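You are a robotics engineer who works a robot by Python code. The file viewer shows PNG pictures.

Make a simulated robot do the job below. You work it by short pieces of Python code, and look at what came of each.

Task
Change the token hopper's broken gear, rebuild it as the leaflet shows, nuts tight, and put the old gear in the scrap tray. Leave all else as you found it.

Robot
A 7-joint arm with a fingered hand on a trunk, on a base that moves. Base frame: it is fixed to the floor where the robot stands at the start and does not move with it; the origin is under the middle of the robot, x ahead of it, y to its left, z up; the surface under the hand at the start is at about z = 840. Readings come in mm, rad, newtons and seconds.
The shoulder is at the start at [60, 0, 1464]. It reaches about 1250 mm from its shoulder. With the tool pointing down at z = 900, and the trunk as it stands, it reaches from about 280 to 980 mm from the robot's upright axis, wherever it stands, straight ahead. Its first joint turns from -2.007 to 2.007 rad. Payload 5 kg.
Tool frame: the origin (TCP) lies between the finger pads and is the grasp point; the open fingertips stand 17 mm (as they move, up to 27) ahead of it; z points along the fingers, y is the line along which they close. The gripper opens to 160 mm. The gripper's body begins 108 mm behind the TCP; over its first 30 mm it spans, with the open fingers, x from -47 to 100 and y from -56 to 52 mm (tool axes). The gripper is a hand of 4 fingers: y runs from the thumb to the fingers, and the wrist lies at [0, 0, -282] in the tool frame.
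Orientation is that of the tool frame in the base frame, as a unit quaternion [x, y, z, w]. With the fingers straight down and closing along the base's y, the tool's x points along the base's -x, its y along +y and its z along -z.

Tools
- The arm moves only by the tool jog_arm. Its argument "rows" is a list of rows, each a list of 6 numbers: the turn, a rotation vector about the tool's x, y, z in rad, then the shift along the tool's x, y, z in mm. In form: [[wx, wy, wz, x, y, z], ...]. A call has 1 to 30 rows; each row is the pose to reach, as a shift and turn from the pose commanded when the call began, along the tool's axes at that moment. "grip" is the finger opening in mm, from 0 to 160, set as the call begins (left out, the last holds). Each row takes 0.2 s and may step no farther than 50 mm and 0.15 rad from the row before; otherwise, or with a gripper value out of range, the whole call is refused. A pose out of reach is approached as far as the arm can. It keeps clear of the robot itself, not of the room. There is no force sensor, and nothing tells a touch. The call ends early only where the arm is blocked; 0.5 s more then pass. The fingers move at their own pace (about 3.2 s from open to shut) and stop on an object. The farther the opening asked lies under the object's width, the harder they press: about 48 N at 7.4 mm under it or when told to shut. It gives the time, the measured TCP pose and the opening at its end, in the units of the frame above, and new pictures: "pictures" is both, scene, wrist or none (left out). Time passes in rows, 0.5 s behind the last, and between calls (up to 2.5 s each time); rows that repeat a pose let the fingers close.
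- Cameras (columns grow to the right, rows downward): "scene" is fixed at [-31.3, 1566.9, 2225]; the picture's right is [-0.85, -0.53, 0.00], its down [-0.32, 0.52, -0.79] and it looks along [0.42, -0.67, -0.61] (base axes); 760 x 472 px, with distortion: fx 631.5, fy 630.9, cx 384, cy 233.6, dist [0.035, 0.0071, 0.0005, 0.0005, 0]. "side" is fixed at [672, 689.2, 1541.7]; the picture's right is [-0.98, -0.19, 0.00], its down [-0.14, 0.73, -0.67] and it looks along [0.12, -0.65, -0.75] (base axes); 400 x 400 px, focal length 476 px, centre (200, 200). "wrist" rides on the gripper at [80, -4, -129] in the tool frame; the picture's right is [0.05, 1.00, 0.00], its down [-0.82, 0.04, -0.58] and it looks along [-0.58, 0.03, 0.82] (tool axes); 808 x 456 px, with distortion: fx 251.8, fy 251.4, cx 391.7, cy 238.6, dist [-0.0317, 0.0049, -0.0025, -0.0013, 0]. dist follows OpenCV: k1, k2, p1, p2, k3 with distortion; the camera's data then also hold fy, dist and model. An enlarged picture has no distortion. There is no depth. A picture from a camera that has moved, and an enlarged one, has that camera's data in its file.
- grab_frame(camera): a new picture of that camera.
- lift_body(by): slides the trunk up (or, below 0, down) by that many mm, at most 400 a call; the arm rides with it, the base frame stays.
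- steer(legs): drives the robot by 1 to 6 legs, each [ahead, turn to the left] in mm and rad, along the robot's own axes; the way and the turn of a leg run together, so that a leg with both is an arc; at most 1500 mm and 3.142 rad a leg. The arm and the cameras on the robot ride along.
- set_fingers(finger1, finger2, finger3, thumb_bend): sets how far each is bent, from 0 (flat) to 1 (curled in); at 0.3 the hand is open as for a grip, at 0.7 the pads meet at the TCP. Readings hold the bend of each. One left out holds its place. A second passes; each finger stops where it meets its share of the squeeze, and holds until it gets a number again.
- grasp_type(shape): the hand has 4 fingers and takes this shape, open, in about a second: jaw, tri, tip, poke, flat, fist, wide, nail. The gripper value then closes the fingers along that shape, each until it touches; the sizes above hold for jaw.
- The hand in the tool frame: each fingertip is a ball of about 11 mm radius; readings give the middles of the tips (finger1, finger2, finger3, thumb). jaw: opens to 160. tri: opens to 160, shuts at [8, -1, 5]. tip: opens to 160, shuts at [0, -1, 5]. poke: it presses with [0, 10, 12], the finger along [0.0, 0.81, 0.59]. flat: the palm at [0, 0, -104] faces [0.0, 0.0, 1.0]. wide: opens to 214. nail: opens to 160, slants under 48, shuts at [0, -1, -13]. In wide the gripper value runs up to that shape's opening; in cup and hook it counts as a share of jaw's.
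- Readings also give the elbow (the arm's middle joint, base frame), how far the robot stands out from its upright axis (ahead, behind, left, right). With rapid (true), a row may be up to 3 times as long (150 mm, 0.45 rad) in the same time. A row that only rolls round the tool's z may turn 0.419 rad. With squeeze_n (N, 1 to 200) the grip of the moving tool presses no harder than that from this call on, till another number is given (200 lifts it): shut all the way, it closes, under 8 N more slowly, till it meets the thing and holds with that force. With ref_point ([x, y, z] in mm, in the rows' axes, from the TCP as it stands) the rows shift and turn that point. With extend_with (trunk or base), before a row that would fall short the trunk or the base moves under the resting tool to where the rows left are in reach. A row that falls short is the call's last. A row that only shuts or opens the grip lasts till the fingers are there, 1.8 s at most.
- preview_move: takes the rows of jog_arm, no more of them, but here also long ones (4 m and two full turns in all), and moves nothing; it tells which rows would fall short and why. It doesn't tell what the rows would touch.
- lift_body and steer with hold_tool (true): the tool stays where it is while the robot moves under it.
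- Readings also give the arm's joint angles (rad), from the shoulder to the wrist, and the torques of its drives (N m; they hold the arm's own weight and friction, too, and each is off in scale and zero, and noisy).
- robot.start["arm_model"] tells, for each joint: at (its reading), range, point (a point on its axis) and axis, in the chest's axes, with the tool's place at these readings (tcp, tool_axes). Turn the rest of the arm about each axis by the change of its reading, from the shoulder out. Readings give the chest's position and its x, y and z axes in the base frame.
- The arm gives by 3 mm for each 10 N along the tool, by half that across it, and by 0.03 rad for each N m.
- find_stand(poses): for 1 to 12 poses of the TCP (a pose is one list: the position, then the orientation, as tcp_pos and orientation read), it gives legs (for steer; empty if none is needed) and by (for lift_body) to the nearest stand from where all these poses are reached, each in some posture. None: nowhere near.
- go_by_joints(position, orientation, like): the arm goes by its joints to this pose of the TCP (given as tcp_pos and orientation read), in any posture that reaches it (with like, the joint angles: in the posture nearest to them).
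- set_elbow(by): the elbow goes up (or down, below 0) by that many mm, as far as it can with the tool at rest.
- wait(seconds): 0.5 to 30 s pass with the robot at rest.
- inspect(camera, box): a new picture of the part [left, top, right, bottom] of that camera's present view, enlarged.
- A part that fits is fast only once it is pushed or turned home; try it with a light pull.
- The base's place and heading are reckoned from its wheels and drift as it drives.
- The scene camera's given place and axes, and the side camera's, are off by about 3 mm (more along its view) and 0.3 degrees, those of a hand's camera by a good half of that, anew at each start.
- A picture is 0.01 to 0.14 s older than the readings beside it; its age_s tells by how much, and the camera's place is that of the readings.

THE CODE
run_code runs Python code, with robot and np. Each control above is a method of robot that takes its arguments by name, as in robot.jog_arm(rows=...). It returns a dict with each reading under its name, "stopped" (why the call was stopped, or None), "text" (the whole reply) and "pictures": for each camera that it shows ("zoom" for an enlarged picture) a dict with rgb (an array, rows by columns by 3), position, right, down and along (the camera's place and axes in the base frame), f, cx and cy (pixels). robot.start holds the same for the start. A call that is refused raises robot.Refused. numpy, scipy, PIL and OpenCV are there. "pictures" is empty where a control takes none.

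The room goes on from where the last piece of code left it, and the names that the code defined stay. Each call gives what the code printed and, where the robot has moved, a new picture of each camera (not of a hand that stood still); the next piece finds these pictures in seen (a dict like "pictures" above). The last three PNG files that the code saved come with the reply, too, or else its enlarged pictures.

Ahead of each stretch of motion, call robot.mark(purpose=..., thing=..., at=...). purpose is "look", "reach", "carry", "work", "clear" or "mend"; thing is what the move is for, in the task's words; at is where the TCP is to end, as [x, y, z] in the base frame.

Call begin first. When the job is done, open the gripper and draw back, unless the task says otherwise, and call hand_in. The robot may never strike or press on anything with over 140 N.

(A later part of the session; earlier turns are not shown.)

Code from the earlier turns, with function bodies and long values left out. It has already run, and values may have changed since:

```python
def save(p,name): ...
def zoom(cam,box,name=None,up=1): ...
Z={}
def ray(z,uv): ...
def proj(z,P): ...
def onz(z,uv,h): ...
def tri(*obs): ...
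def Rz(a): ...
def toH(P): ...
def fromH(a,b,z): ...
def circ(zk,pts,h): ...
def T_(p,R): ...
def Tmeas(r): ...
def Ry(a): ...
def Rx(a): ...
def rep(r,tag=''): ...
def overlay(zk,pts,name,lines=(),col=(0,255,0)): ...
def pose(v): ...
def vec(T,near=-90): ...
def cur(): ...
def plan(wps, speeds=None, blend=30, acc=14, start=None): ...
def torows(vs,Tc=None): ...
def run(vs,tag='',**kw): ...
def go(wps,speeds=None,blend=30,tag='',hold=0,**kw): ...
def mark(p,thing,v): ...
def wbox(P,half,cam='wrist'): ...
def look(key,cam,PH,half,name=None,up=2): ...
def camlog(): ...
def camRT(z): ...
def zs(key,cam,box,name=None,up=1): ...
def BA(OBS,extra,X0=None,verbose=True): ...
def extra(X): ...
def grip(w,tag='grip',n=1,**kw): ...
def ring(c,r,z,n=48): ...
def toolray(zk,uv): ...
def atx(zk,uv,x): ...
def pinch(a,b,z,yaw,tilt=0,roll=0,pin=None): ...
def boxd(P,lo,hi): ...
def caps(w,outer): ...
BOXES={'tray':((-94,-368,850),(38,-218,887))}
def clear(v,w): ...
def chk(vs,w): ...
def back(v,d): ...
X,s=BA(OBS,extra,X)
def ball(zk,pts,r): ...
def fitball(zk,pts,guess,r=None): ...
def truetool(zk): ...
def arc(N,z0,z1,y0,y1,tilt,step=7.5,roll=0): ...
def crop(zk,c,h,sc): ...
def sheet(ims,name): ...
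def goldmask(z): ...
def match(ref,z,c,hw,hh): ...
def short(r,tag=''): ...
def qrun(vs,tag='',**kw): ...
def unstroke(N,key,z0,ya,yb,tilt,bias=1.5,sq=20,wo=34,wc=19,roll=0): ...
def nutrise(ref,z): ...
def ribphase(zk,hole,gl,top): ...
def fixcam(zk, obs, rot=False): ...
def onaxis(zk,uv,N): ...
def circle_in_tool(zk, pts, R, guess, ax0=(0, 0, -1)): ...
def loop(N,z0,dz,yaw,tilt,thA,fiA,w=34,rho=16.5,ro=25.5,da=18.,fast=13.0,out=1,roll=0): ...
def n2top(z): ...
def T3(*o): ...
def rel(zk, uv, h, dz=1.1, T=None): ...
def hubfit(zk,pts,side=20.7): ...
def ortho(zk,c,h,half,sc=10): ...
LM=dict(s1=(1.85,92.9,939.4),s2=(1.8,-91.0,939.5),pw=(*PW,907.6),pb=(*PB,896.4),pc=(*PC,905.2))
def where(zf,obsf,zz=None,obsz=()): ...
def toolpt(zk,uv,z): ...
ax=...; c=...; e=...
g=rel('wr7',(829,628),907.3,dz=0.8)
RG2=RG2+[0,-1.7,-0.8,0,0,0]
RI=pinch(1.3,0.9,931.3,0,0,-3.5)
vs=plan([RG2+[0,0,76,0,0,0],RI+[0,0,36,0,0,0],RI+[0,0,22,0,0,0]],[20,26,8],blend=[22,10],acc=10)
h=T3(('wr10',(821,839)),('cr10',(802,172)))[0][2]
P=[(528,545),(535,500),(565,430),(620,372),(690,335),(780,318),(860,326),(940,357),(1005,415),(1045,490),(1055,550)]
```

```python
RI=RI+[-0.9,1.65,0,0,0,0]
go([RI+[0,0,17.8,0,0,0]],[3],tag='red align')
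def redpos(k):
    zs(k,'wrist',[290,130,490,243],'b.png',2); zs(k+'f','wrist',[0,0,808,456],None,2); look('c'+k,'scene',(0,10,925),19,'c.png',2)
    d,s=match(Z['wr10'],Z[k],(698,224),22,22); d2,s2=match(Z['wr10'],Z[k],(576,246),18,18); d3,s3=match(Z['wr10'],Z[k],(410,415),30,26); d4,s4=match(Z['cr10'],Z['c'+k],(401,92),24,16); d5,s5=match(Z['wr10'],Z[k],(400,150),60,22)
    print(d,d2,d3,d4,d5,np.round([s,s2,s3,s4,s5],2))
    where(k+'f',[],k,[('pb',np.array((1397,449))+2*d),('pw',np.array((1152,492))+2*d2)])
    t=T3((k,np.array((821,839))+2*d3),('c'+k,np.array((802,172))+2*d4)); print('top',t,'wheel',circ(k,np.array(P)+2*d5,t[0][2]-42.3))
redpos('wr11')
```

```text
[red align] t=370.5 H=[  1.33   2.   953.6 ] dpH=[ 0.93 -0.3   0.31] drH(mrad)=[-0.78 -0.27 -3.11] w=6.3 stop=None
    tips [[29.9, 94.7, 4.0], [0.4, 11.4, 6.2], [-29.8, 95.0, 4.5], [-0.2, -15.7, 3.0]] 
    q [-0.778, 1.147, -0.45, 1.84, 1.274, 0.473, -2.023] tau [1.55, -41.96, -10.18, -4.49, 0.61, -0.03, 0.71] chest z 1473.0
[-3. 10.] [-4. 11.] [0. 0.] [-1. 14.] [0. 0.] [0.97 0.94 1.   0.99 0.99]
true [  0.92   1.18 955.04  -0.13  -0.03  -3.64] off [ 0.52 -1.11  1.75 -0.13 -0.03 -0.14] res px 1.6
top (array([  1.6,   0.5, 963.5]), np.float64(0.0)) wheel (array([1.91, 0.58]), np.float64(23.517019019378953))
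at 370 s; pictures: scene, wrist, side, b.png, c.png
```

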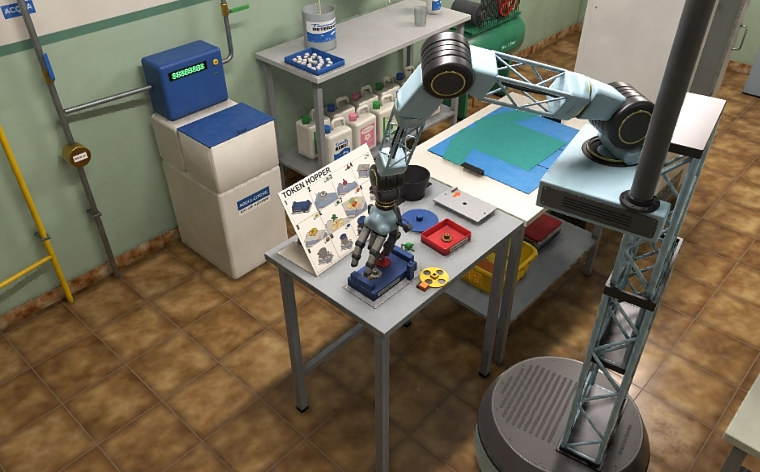

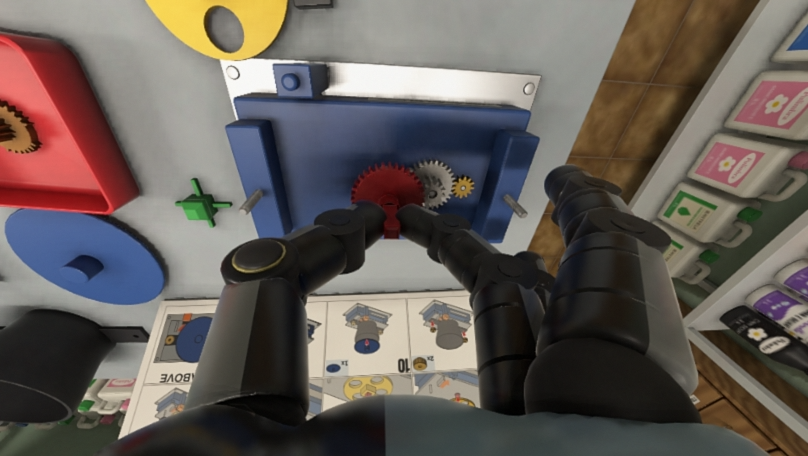

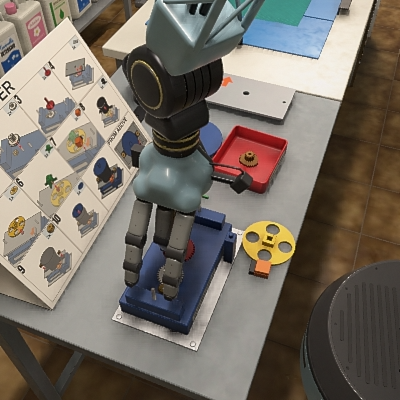

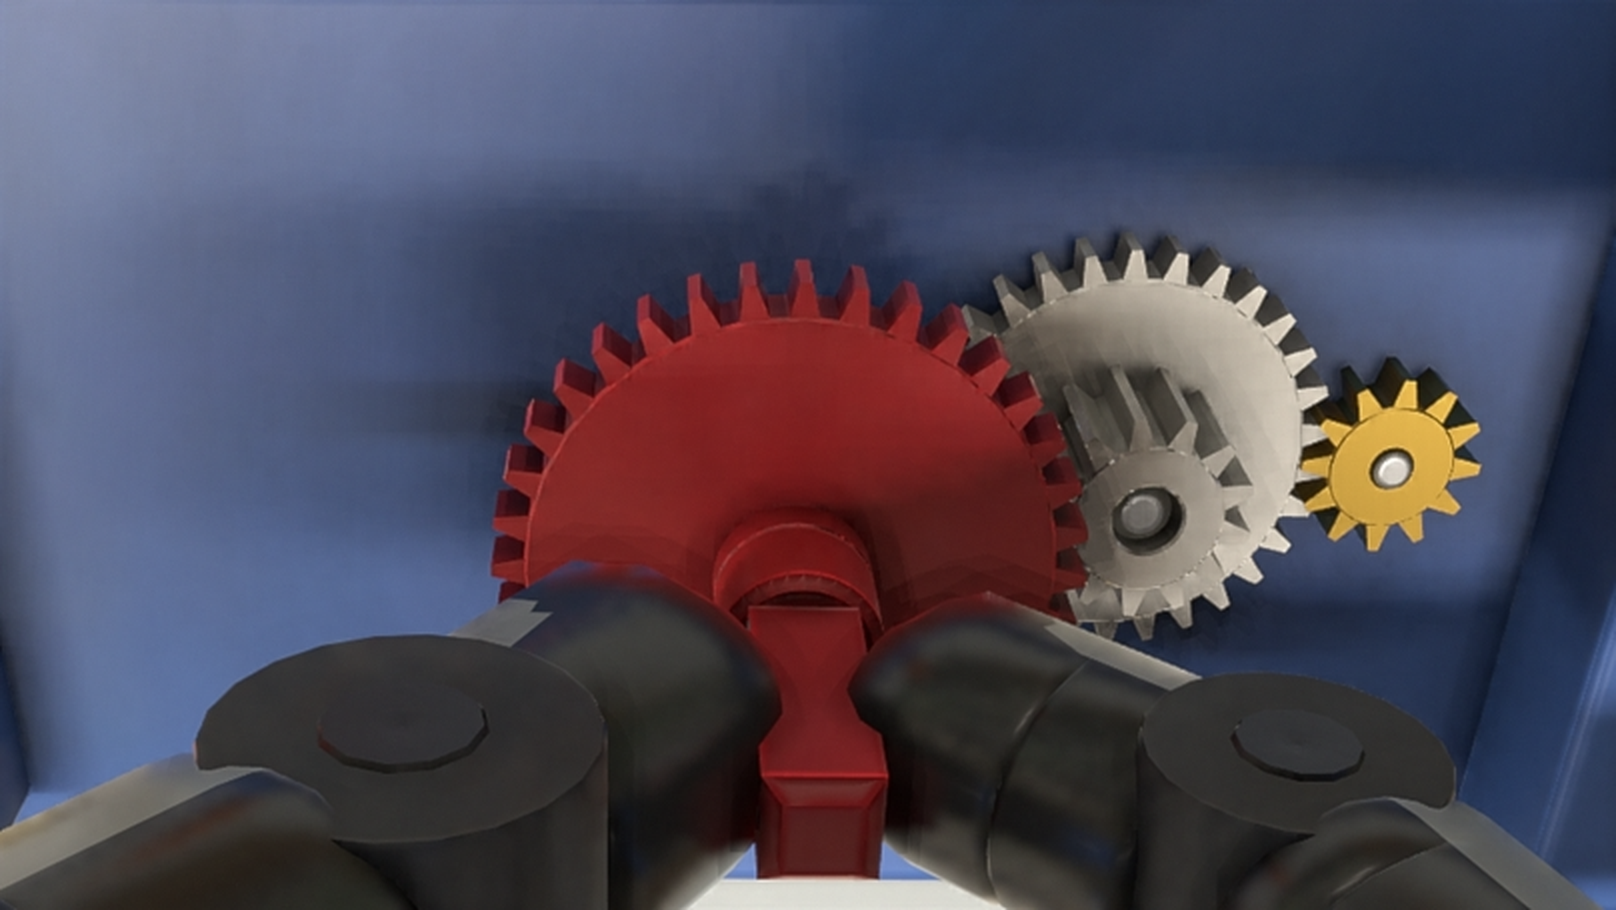

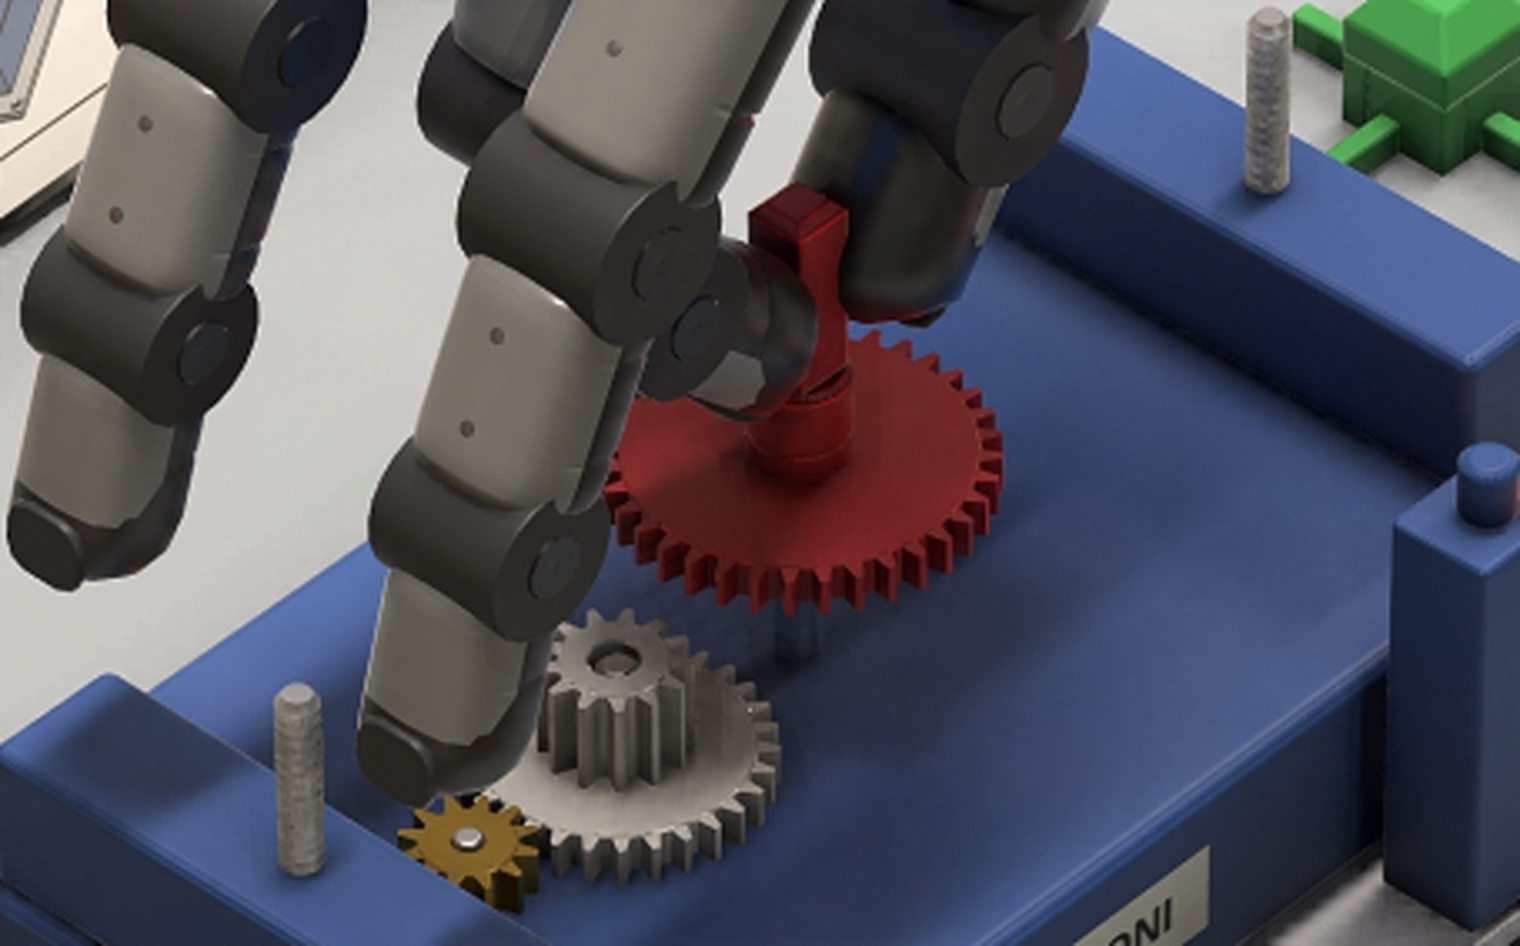

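```python
RI=RI+[-0.1,0.3,0,0,0,0]
go([RI+[0,0,11.5,0,0,0]],[3.5],tag='red enter')
zs('wr12','wrist',[290,130,490,243],None,2)
d3,s3=match(Z['wr10'],Z['wr12'],(410,415),30,26); d5,s5=match(Z['wr10'],Z['wr12'],(400,150),60,22); print(d3,d5,s3,s5)
if np.abs(np.r_[d3,d5]).max()<=2:
    go([RI+[0,0,-1.6,0,0,0]],[5],tag='red seated')
zs('wr13','wrist',[290,130,490,243],'b.png',2); look('cr13','scene',(0,10,915),19,'c.png',2)
print(match(Z['wr10'],Z['wr13'],(410,415),30,26),match(Z['wr10'],Z['wr13'],(400,150),60,22),match(Z['cr3'],Z['cr13'],(397,130),24,16),match(Z['cr3'],Z['cr13'],(440,310),45,20))
```

```text
[red enter] t=371.4 H=[  1.62   3.17 947.9 ] dpH=[1.32 0.58 0.91] drH(mrad)=[-0.77 -0.33 -1.12] w=6.3 stop=None
    tips [[29.9, 94.7, 4.0], [0.4, 11.4, 6.2], [-29.8, 95.0, 4.5], [-0.2, -15.7, 3.0]] 
    q [-0.773, 1.157, -0.443, 1.831, 1.278, 0.468, -2.026] tau [2.0, -42.33, -10.35, -4.76, 0.59, 0.01, 0.76] chest z 1473.0
[0. 0.] [0. 0.] 0.9493285417556763 0.9527769684791565
[red seated] t=372.4 H=[  1.68   2.87 934.4 ] dpH=[1.38 0.28 0.51] drH(mrad)=[-0.77 -0.33 -1.12] w=6.1 stop=None
    tips [[29.9, 94.7, 4.0], [0.4, 11.4, 6.2], [-29.8, 95.0, 4.5], [-0.2, -15.7, 3.0]] 
    q [-0.759, 1.176, -0.424, 1.817, 1.288, 0.452, -2.037] tau [1.47, -40.89, -9.61, -4.35, 0.62, 0.1, 0.75] chest z 1473.1
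(array([1., 0.]), 0.9592205882072449) (array([-1.,  2.]), 0.8831957578659058) (array([2., 3.]), 0.9812392592430115) (array([0., 3.]), 0.9812038540840149)
at 372 s; pictures: scene, wrist, side, b.png, c.png
```

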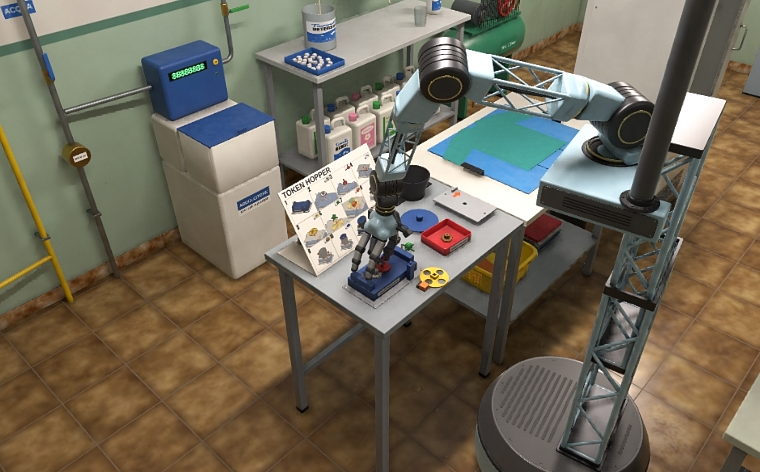

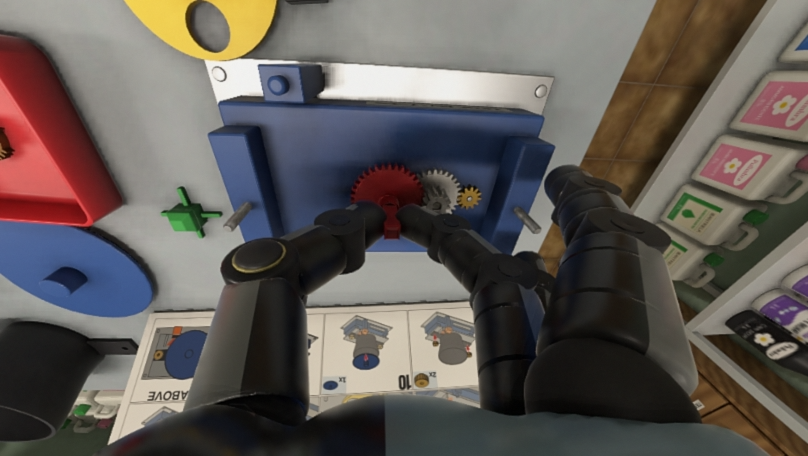

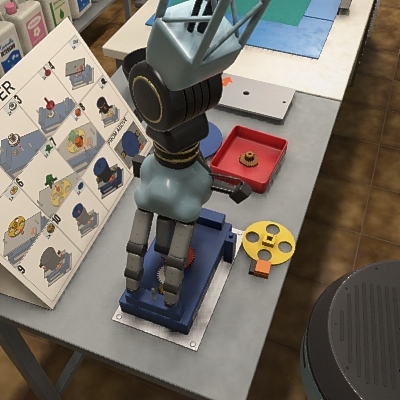

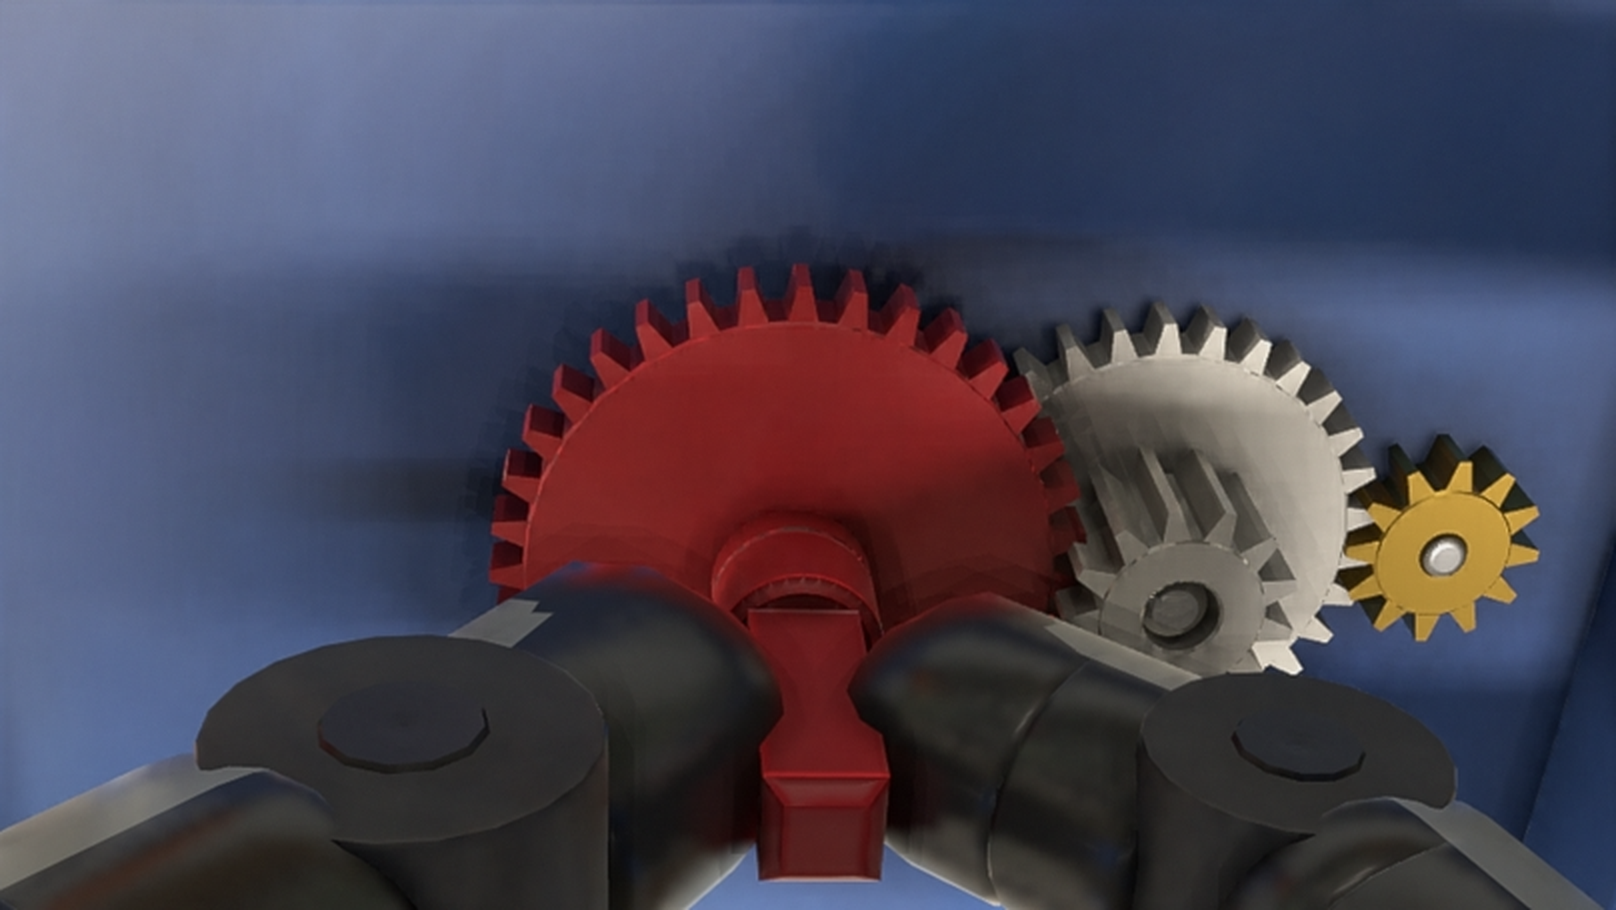

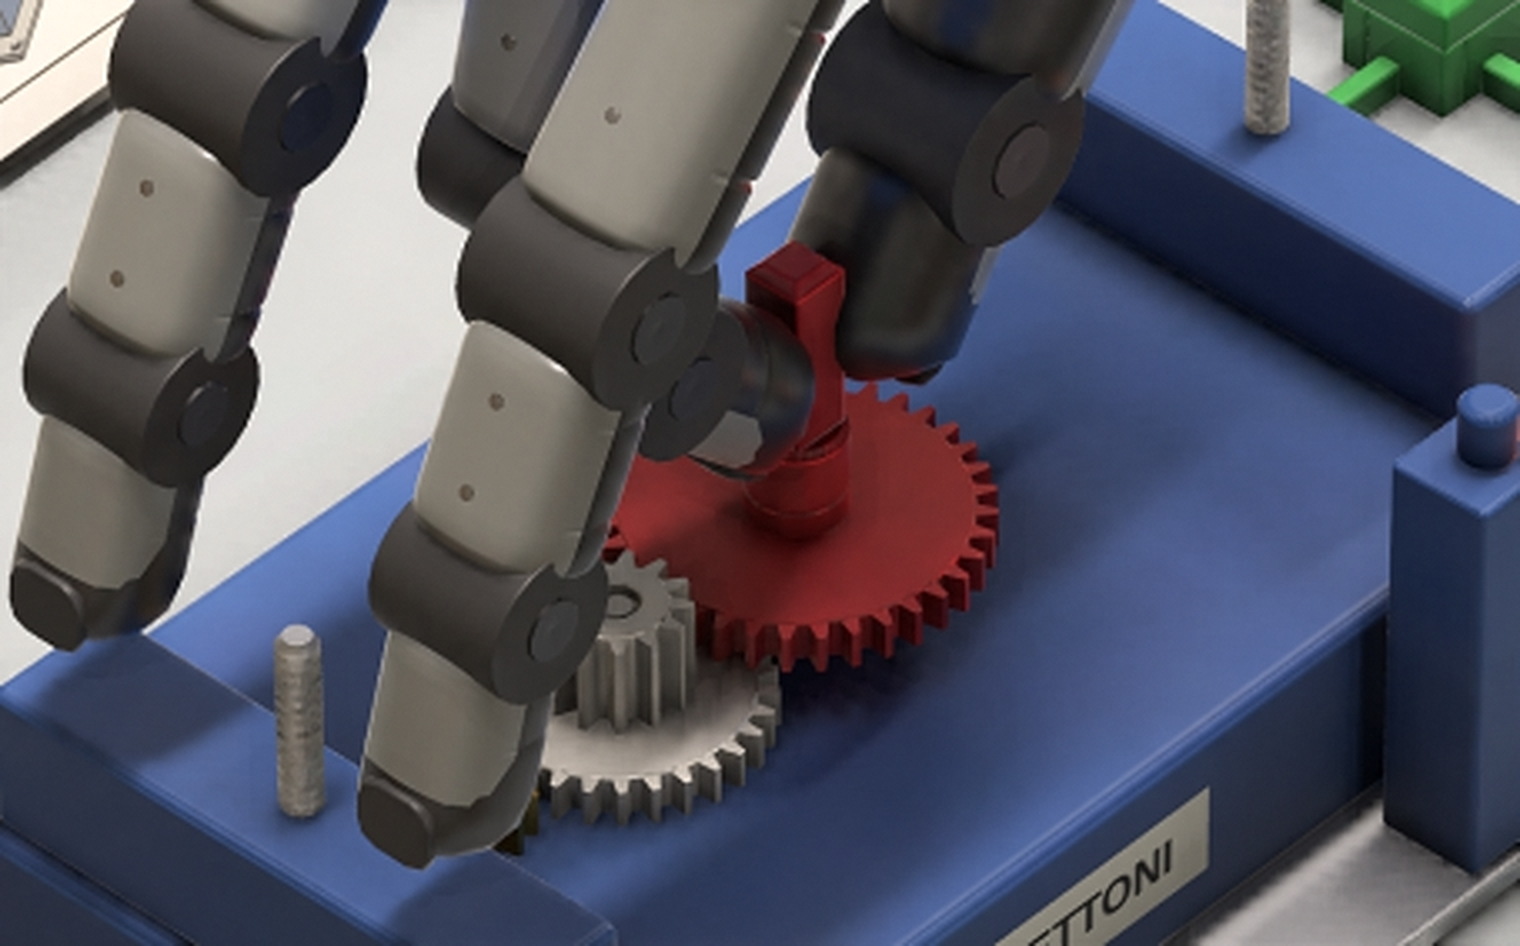

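```python
del BOXES['red']
mark('clear','red gear',RI+[0,0,45,0,0,0])
go([RI+[0,0,-0.9,0,0,0]],[2],tag='release red',grip=24,hold=1)
go([(RI[0],RI[1]-3,980,0,0,0)],[22],tag='off red')
r=robot.grasp_type(shape='jaw'); rep(r,'jaw')
zs('wr14','wrist',[290,130,490,243],'a.png',2)
DP=np.array([45.3,-495.6,874.6,-0.5,0,0])
mark('reach','deck plate',DP)
go([(45.3,-495.6,975,-0.5),DP+[0,0,12,0,0,0],DP],[45,28,10],blend=[50,6],tag='at deck',grip=134)
zs('wd8','wrist',[0,0,808,456],'b.png',2)
look('cgear2','scene',(0,35,905),19,'c.png',2); look('sgear2','side',(0,35,900),33.4,None,3)
print([match(Z['wd7'],Z['wd8'],c,20,20) for c in [(396,32),(386,218),(382,309)]])
print('vs first state',match(Z['cgear'],Z['cgear2'],(465,55),28,20),match(Z['cgear'],Z['cgear2'],(520,230),40,25))
```

```text
[release red] t=374.3 H=[  1.64   3.07 933.9 ] dpH=[ 1.34  0.48 -0.69] drH(mrad)=[-0.77 -0.33 -1.12] w=23.3 stop=None
    tips [[30.3, 121.8, -11.1], [-0.2, 23.2, 6.7], [-30.1, 123.0, -13.3], [-0.3, -24.8, 3.5]] 
    q [-0.759, 1.176, -0.422, 1.817, 1.29, 0.45, -2.039] tau [1.31, -41.79, -10.39, -4.35, 0.56, 0.07, 0.78] chest z 1473.0
[off red] t=375.6 H=[  0.62  -0.68 980.5 ] dpH=[ 0.32 -0.28  0.5 ] drH(mrad)=[ 0.    0.   -0.92] w=23.3 stop=None
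    tips [[29.8, 120.8, -12.2], [0.3, 22.2, 6.4], [-29.8, 125.0, -14.5], [-0.3, -24.8, 3.5]] 
    q [-0.862, 1.127, -0.541, 1.845, 1.159, 0.532, -1.878] tau [1.35, -40.86, -12.6, -5.03, 0.41, 0.02, 0.77] chest z 1470.7
[jaw] t=376.5 H=[  0.6   -0.59 980.4 ] dpH=[ 0.3  -0.18  0.4 ] drH(mrad)=[-1.99 -0.19 -0.92] w=160.0 stop=None
    tips [[30.1, 90.4, 8.3], [0.1, 89.3, 7.6], [-30.8, 91.6, 5.7], [-0.2, -86.7, 6.4]] 
    q [-0.864, 1.127, -0.543, 1.845, 1.159, 0.534, -1.876] tau [1.49, -41.58, -12.14, -4.85, 0.53, -0.05, 0.73] chest z 1470.8
[at deck] t=380.4 H=[  46.78 -494.02  875.5 ] dpH=[1.48 1.58 0.9 ] drH(mrad)=[ 0.18 -1.99 -0.35] w=134.7 stop=None
    tips [[30.1, 77.4, 7.0], [-0.3, 77.1, 6.8], [-29.3, 77.6, 6.7], [0.1, -79.8, 4.7]] 
    q [0.129, 1.246, -0.349, 1.855, 1.401, 0.335, -3.014] tau [1.64, -40.98, -8.95, -2.18, 0.38, 0.12, 0.77] chest z 1469.2
[(array([ 3., -5.]), 0.9902591109275818), (array([ 1., -1.]), 0.9518177509307861), (array([0., 0.]), 0.9880264401435852)]
vs first state (array([-1.,  0.]), 0.9936176538467407) (array([-1.,  0.]), 0.9943338632583618)
at 380 s; pictures: scene, wrist, side, a.png, b.png, c.png
```

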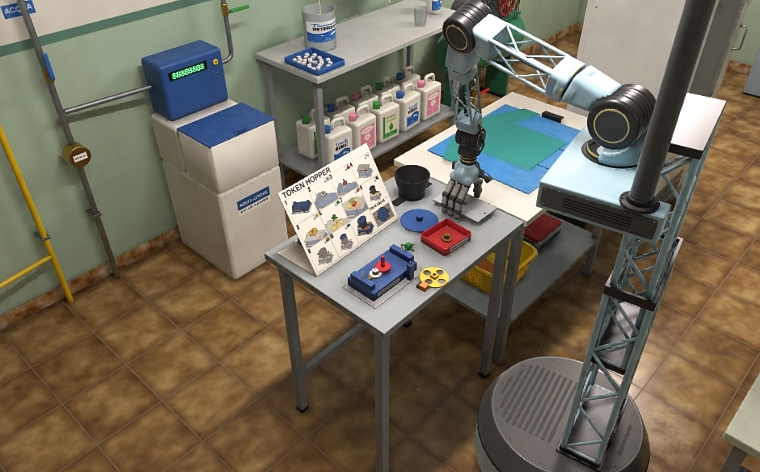

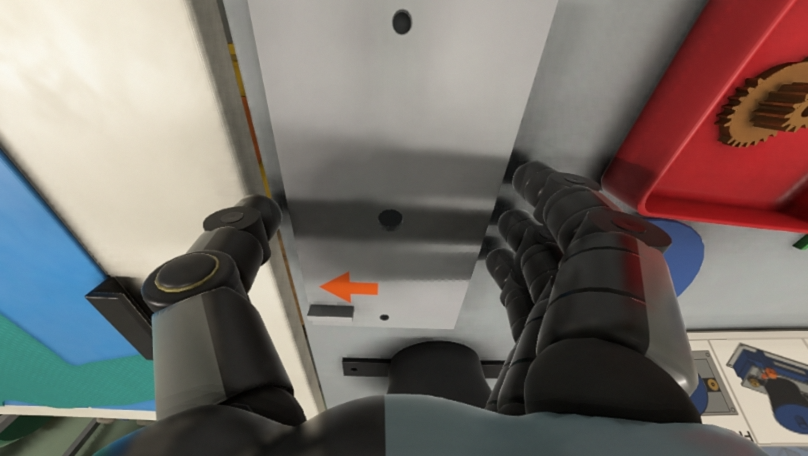

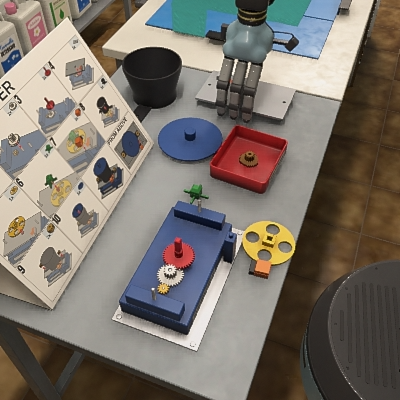

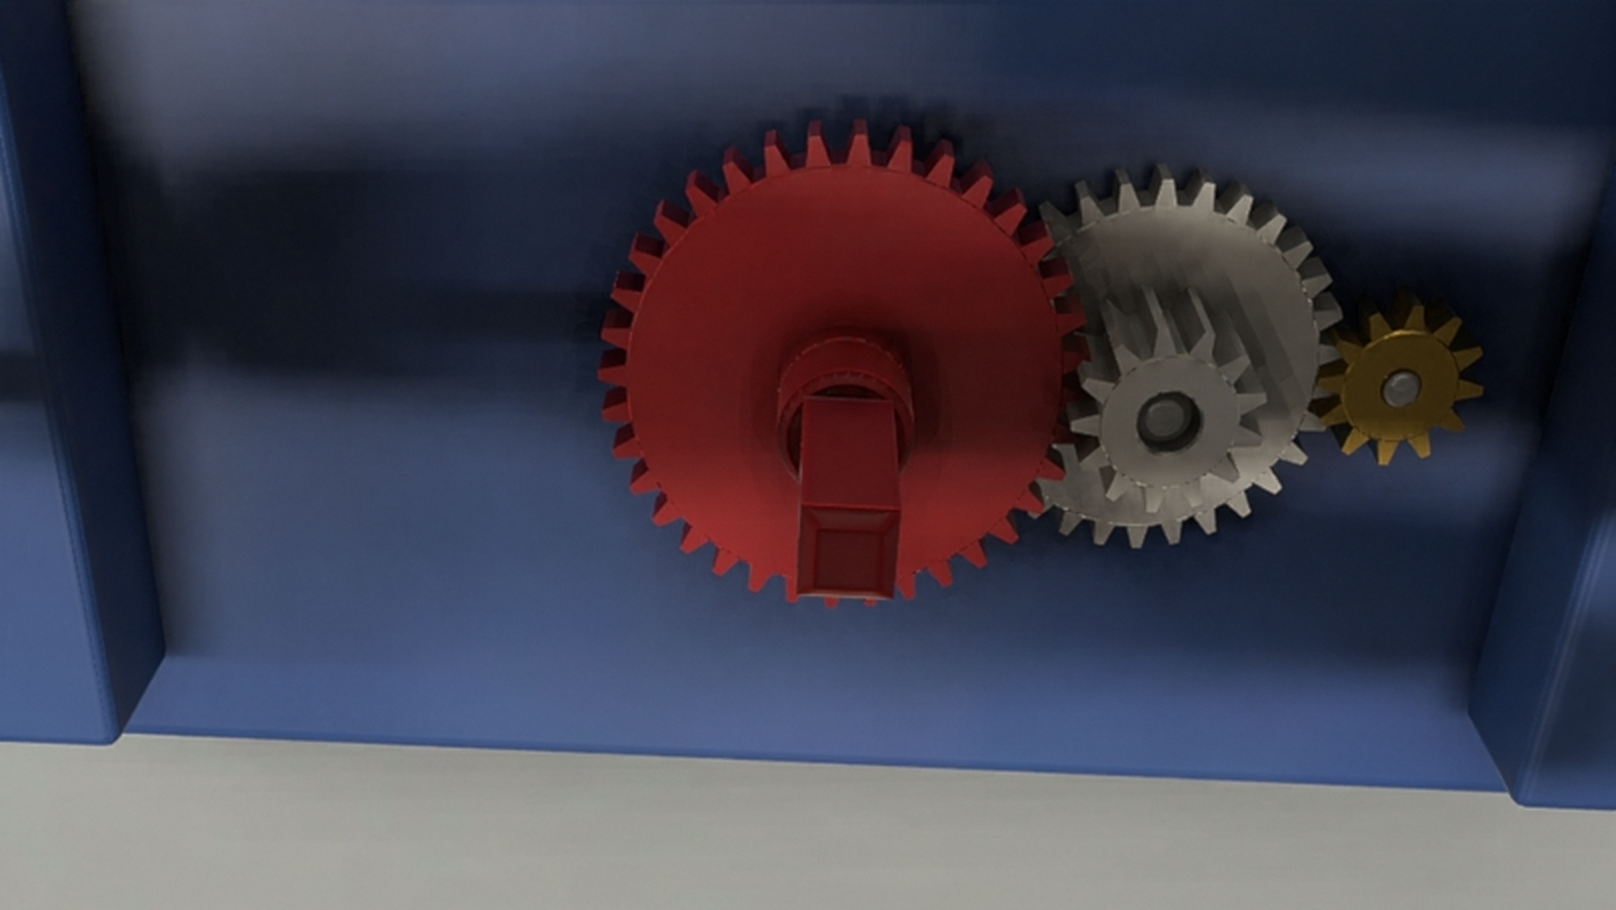

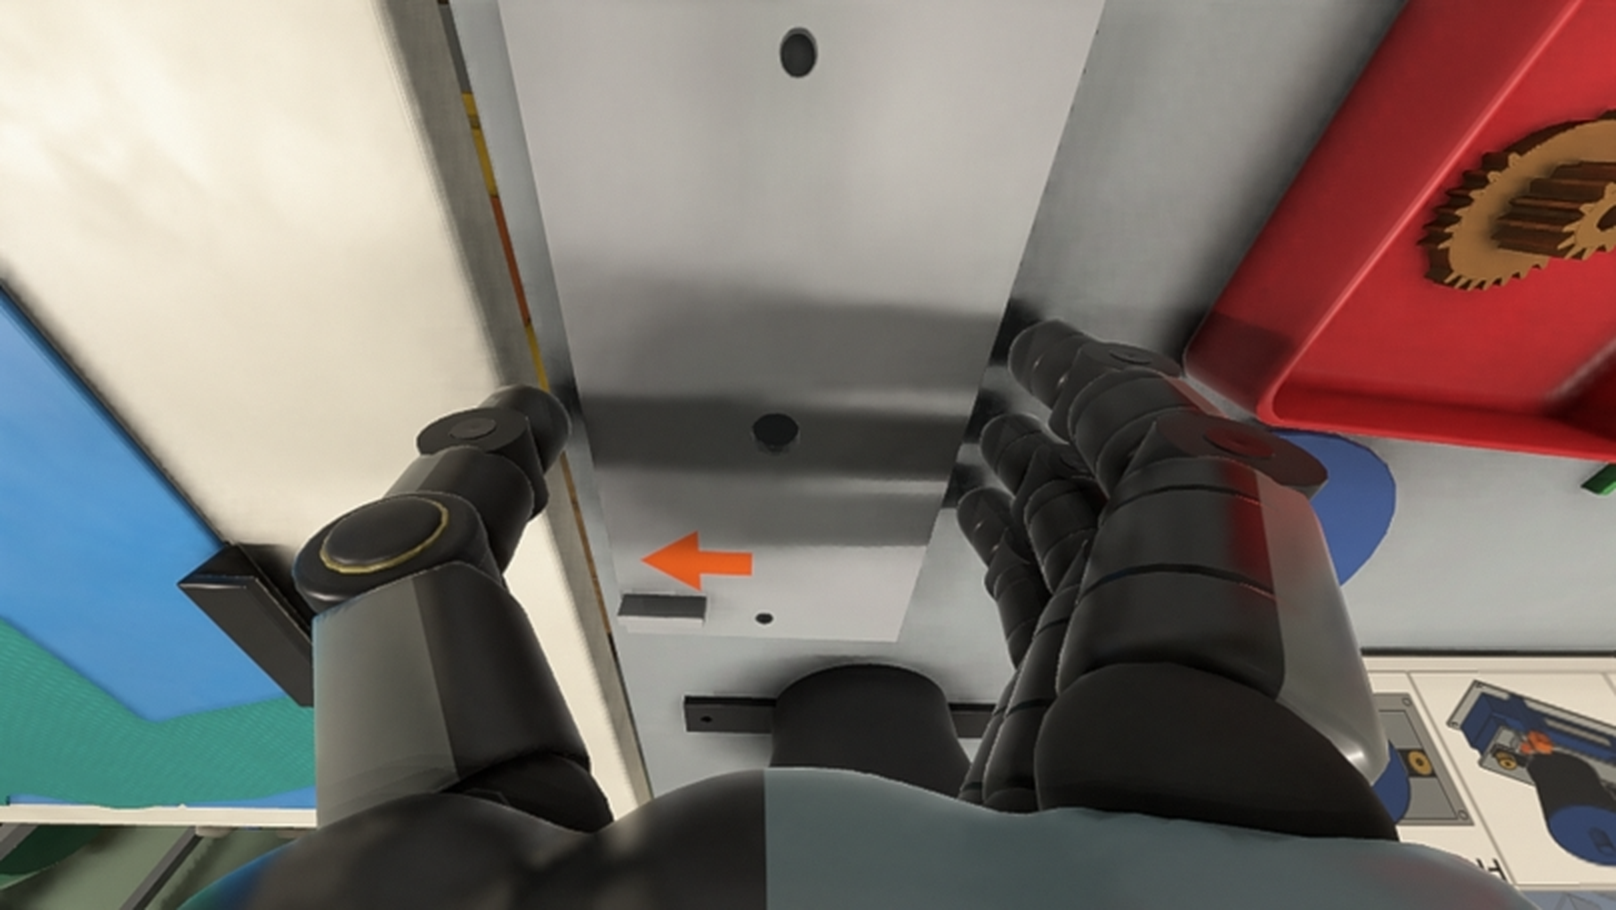

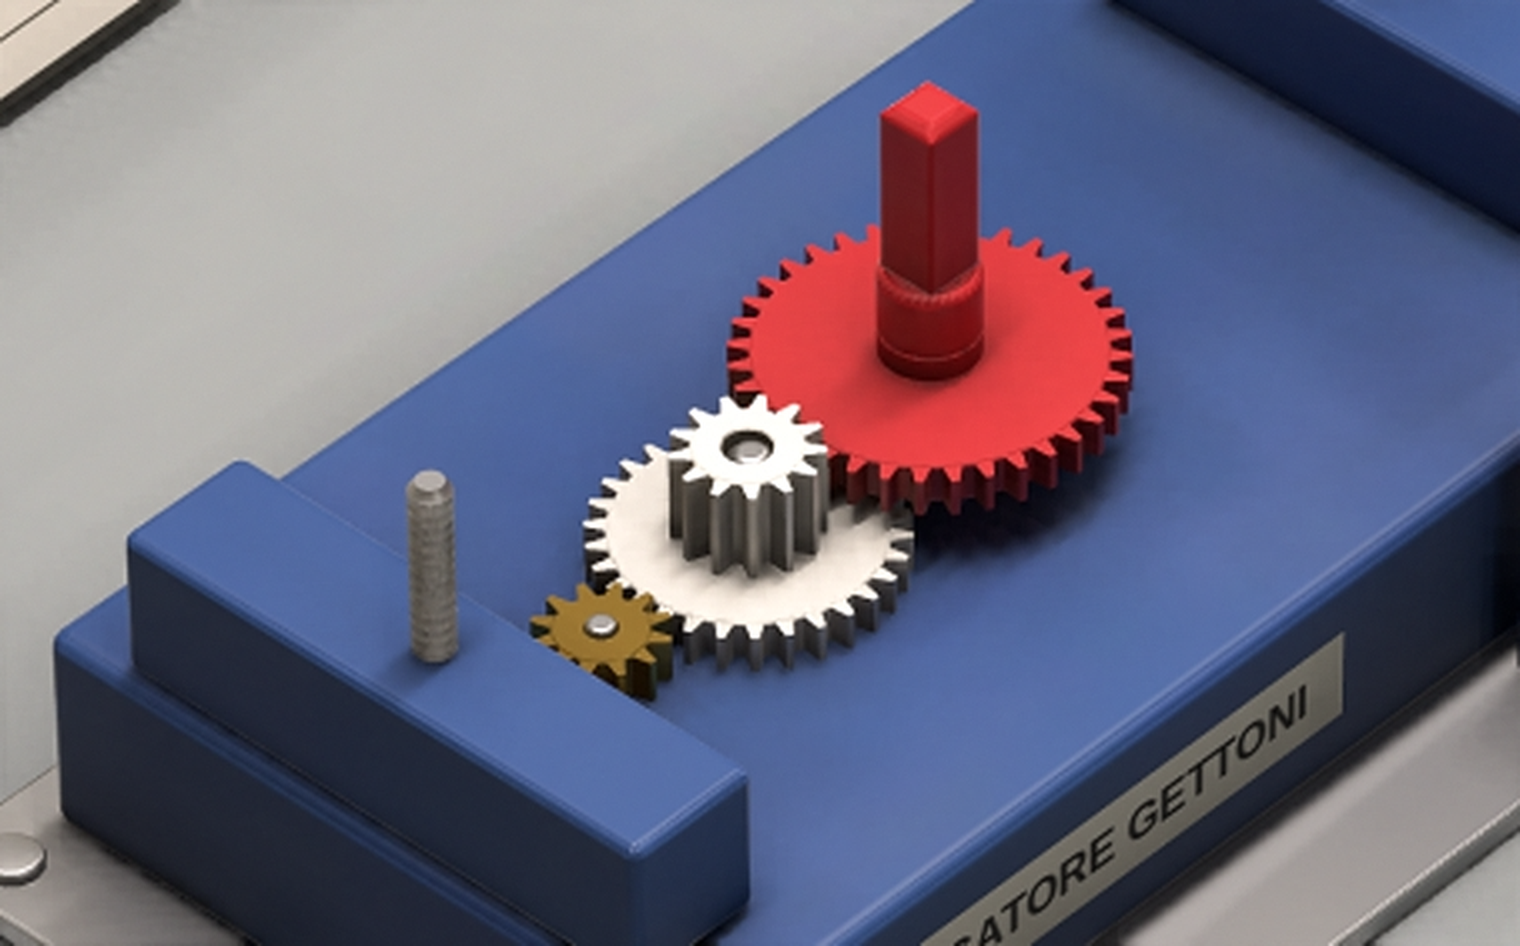

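```python
grip(111,'grip deck',squeeze_n=36)
DI=np.array([2.3,-0.3,918.0,-90.1,0,0])
mark('carry','deck plate',DI)
vs=plan([DP+[0,0,10,0,0,0],DP+[0,0,95,0,0,0],DI+[0,0,54,0,0,0],DI+[0,0,42,0,0,0]],[8,22,34,8],blend=[4,45,10],acc=10)
print(len(vs)); print(np.round(np.array(vs),1)[:,:4].tolist())
run(vs,'deck over studs')
zs('wd9','wrist',[0,0,808,456],'a.png',2)
zs('wd9e','wrist',[310,0,480,96],'b.png',2)
look('cd9','scene',(0,0,945),32,'c.png',2)
```

```text
[grip deck] t=381.9 H=[  45.83 -494.91  875.3 ] dpH=[0.53 0.69 0.7 ] drH(mrad)=[ 2.17 -1.81 -0.35] w=112.0 stop=None
    tips [[30.1, 64.9, 6.8], [0.7, 66.3, 8.1], [-30.7, 66.4, 7.0], [0.0, -71.1, 4.9]] 
    q [0.129, 1.246, -0.347, 1.855, 1.403, 0.335, -3.016] tau [2.11, -40.68, -9.68, -2.97, 0.49, -0.18, 0.71] chest z 1469.3
22
[[45.3, -495.6, 881.9, -0.5], [45.3, -495.6, 896.2, -0.5], [45.3, -495.6, 917.8, -0.5], [45.2, -494.3, 940.4, -0.7], [44.0, -480.8, 962.4, -3.2], [41.4, -451.0, 969.8, -8.6], [38.6, -418.5, 970.0, -14.5], [35.8, -386.0, 970.1, -20.3], [33.0, -353.5, 970.3, -26.2], [30.1, -321.0, 970.4, -32.1], [27.3, -288.5, 970.6, -38.0], [24.5, -256.1, 970.8, -43.8], [21.7, -223.6, 970.9, -49.7], [18.9, -191.1, 971.1, -55.6], [16.0, -158.6, 971.2, -61.5], [13.2, -126.1, 971.4, -67.3], [10.4, -93.6, 971.5, -73.2], [7.6, -61.2, 971.7, -79.1], [4.9, -30.8, 971.9, -84.6], [3.1, -9.5, 971.9, -88.4], [2.3, -0.3, 966.2, -90.1], [2.3, -0.3, 960.0, -90.1]]
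[deck over studs] t=387.0 H=[  2.98  -0.24 959.3 ] dpH=[ 0.68  0.06 -0.7 ] drH(mrad)=[-0.26  2.82 -0.75] w=112.0 stop=None
    tips [[30.1, 65.8, 5.3], [0.1, 66.1, 5.4], [-29.9, 65.7, 6.0], [-0.2, -73.1, 4.7]] 
    q [-0.883, 1.183, -0.569, 1.82, 1.234, 0.559, -0.349] tau [0.88, -42.11, -13.39, -4.35, 0.52, -0.03, 0.59] chest z 1471.2
at 387 s; pictures: scene, wrist, side, a.png, b.png, c.png
```

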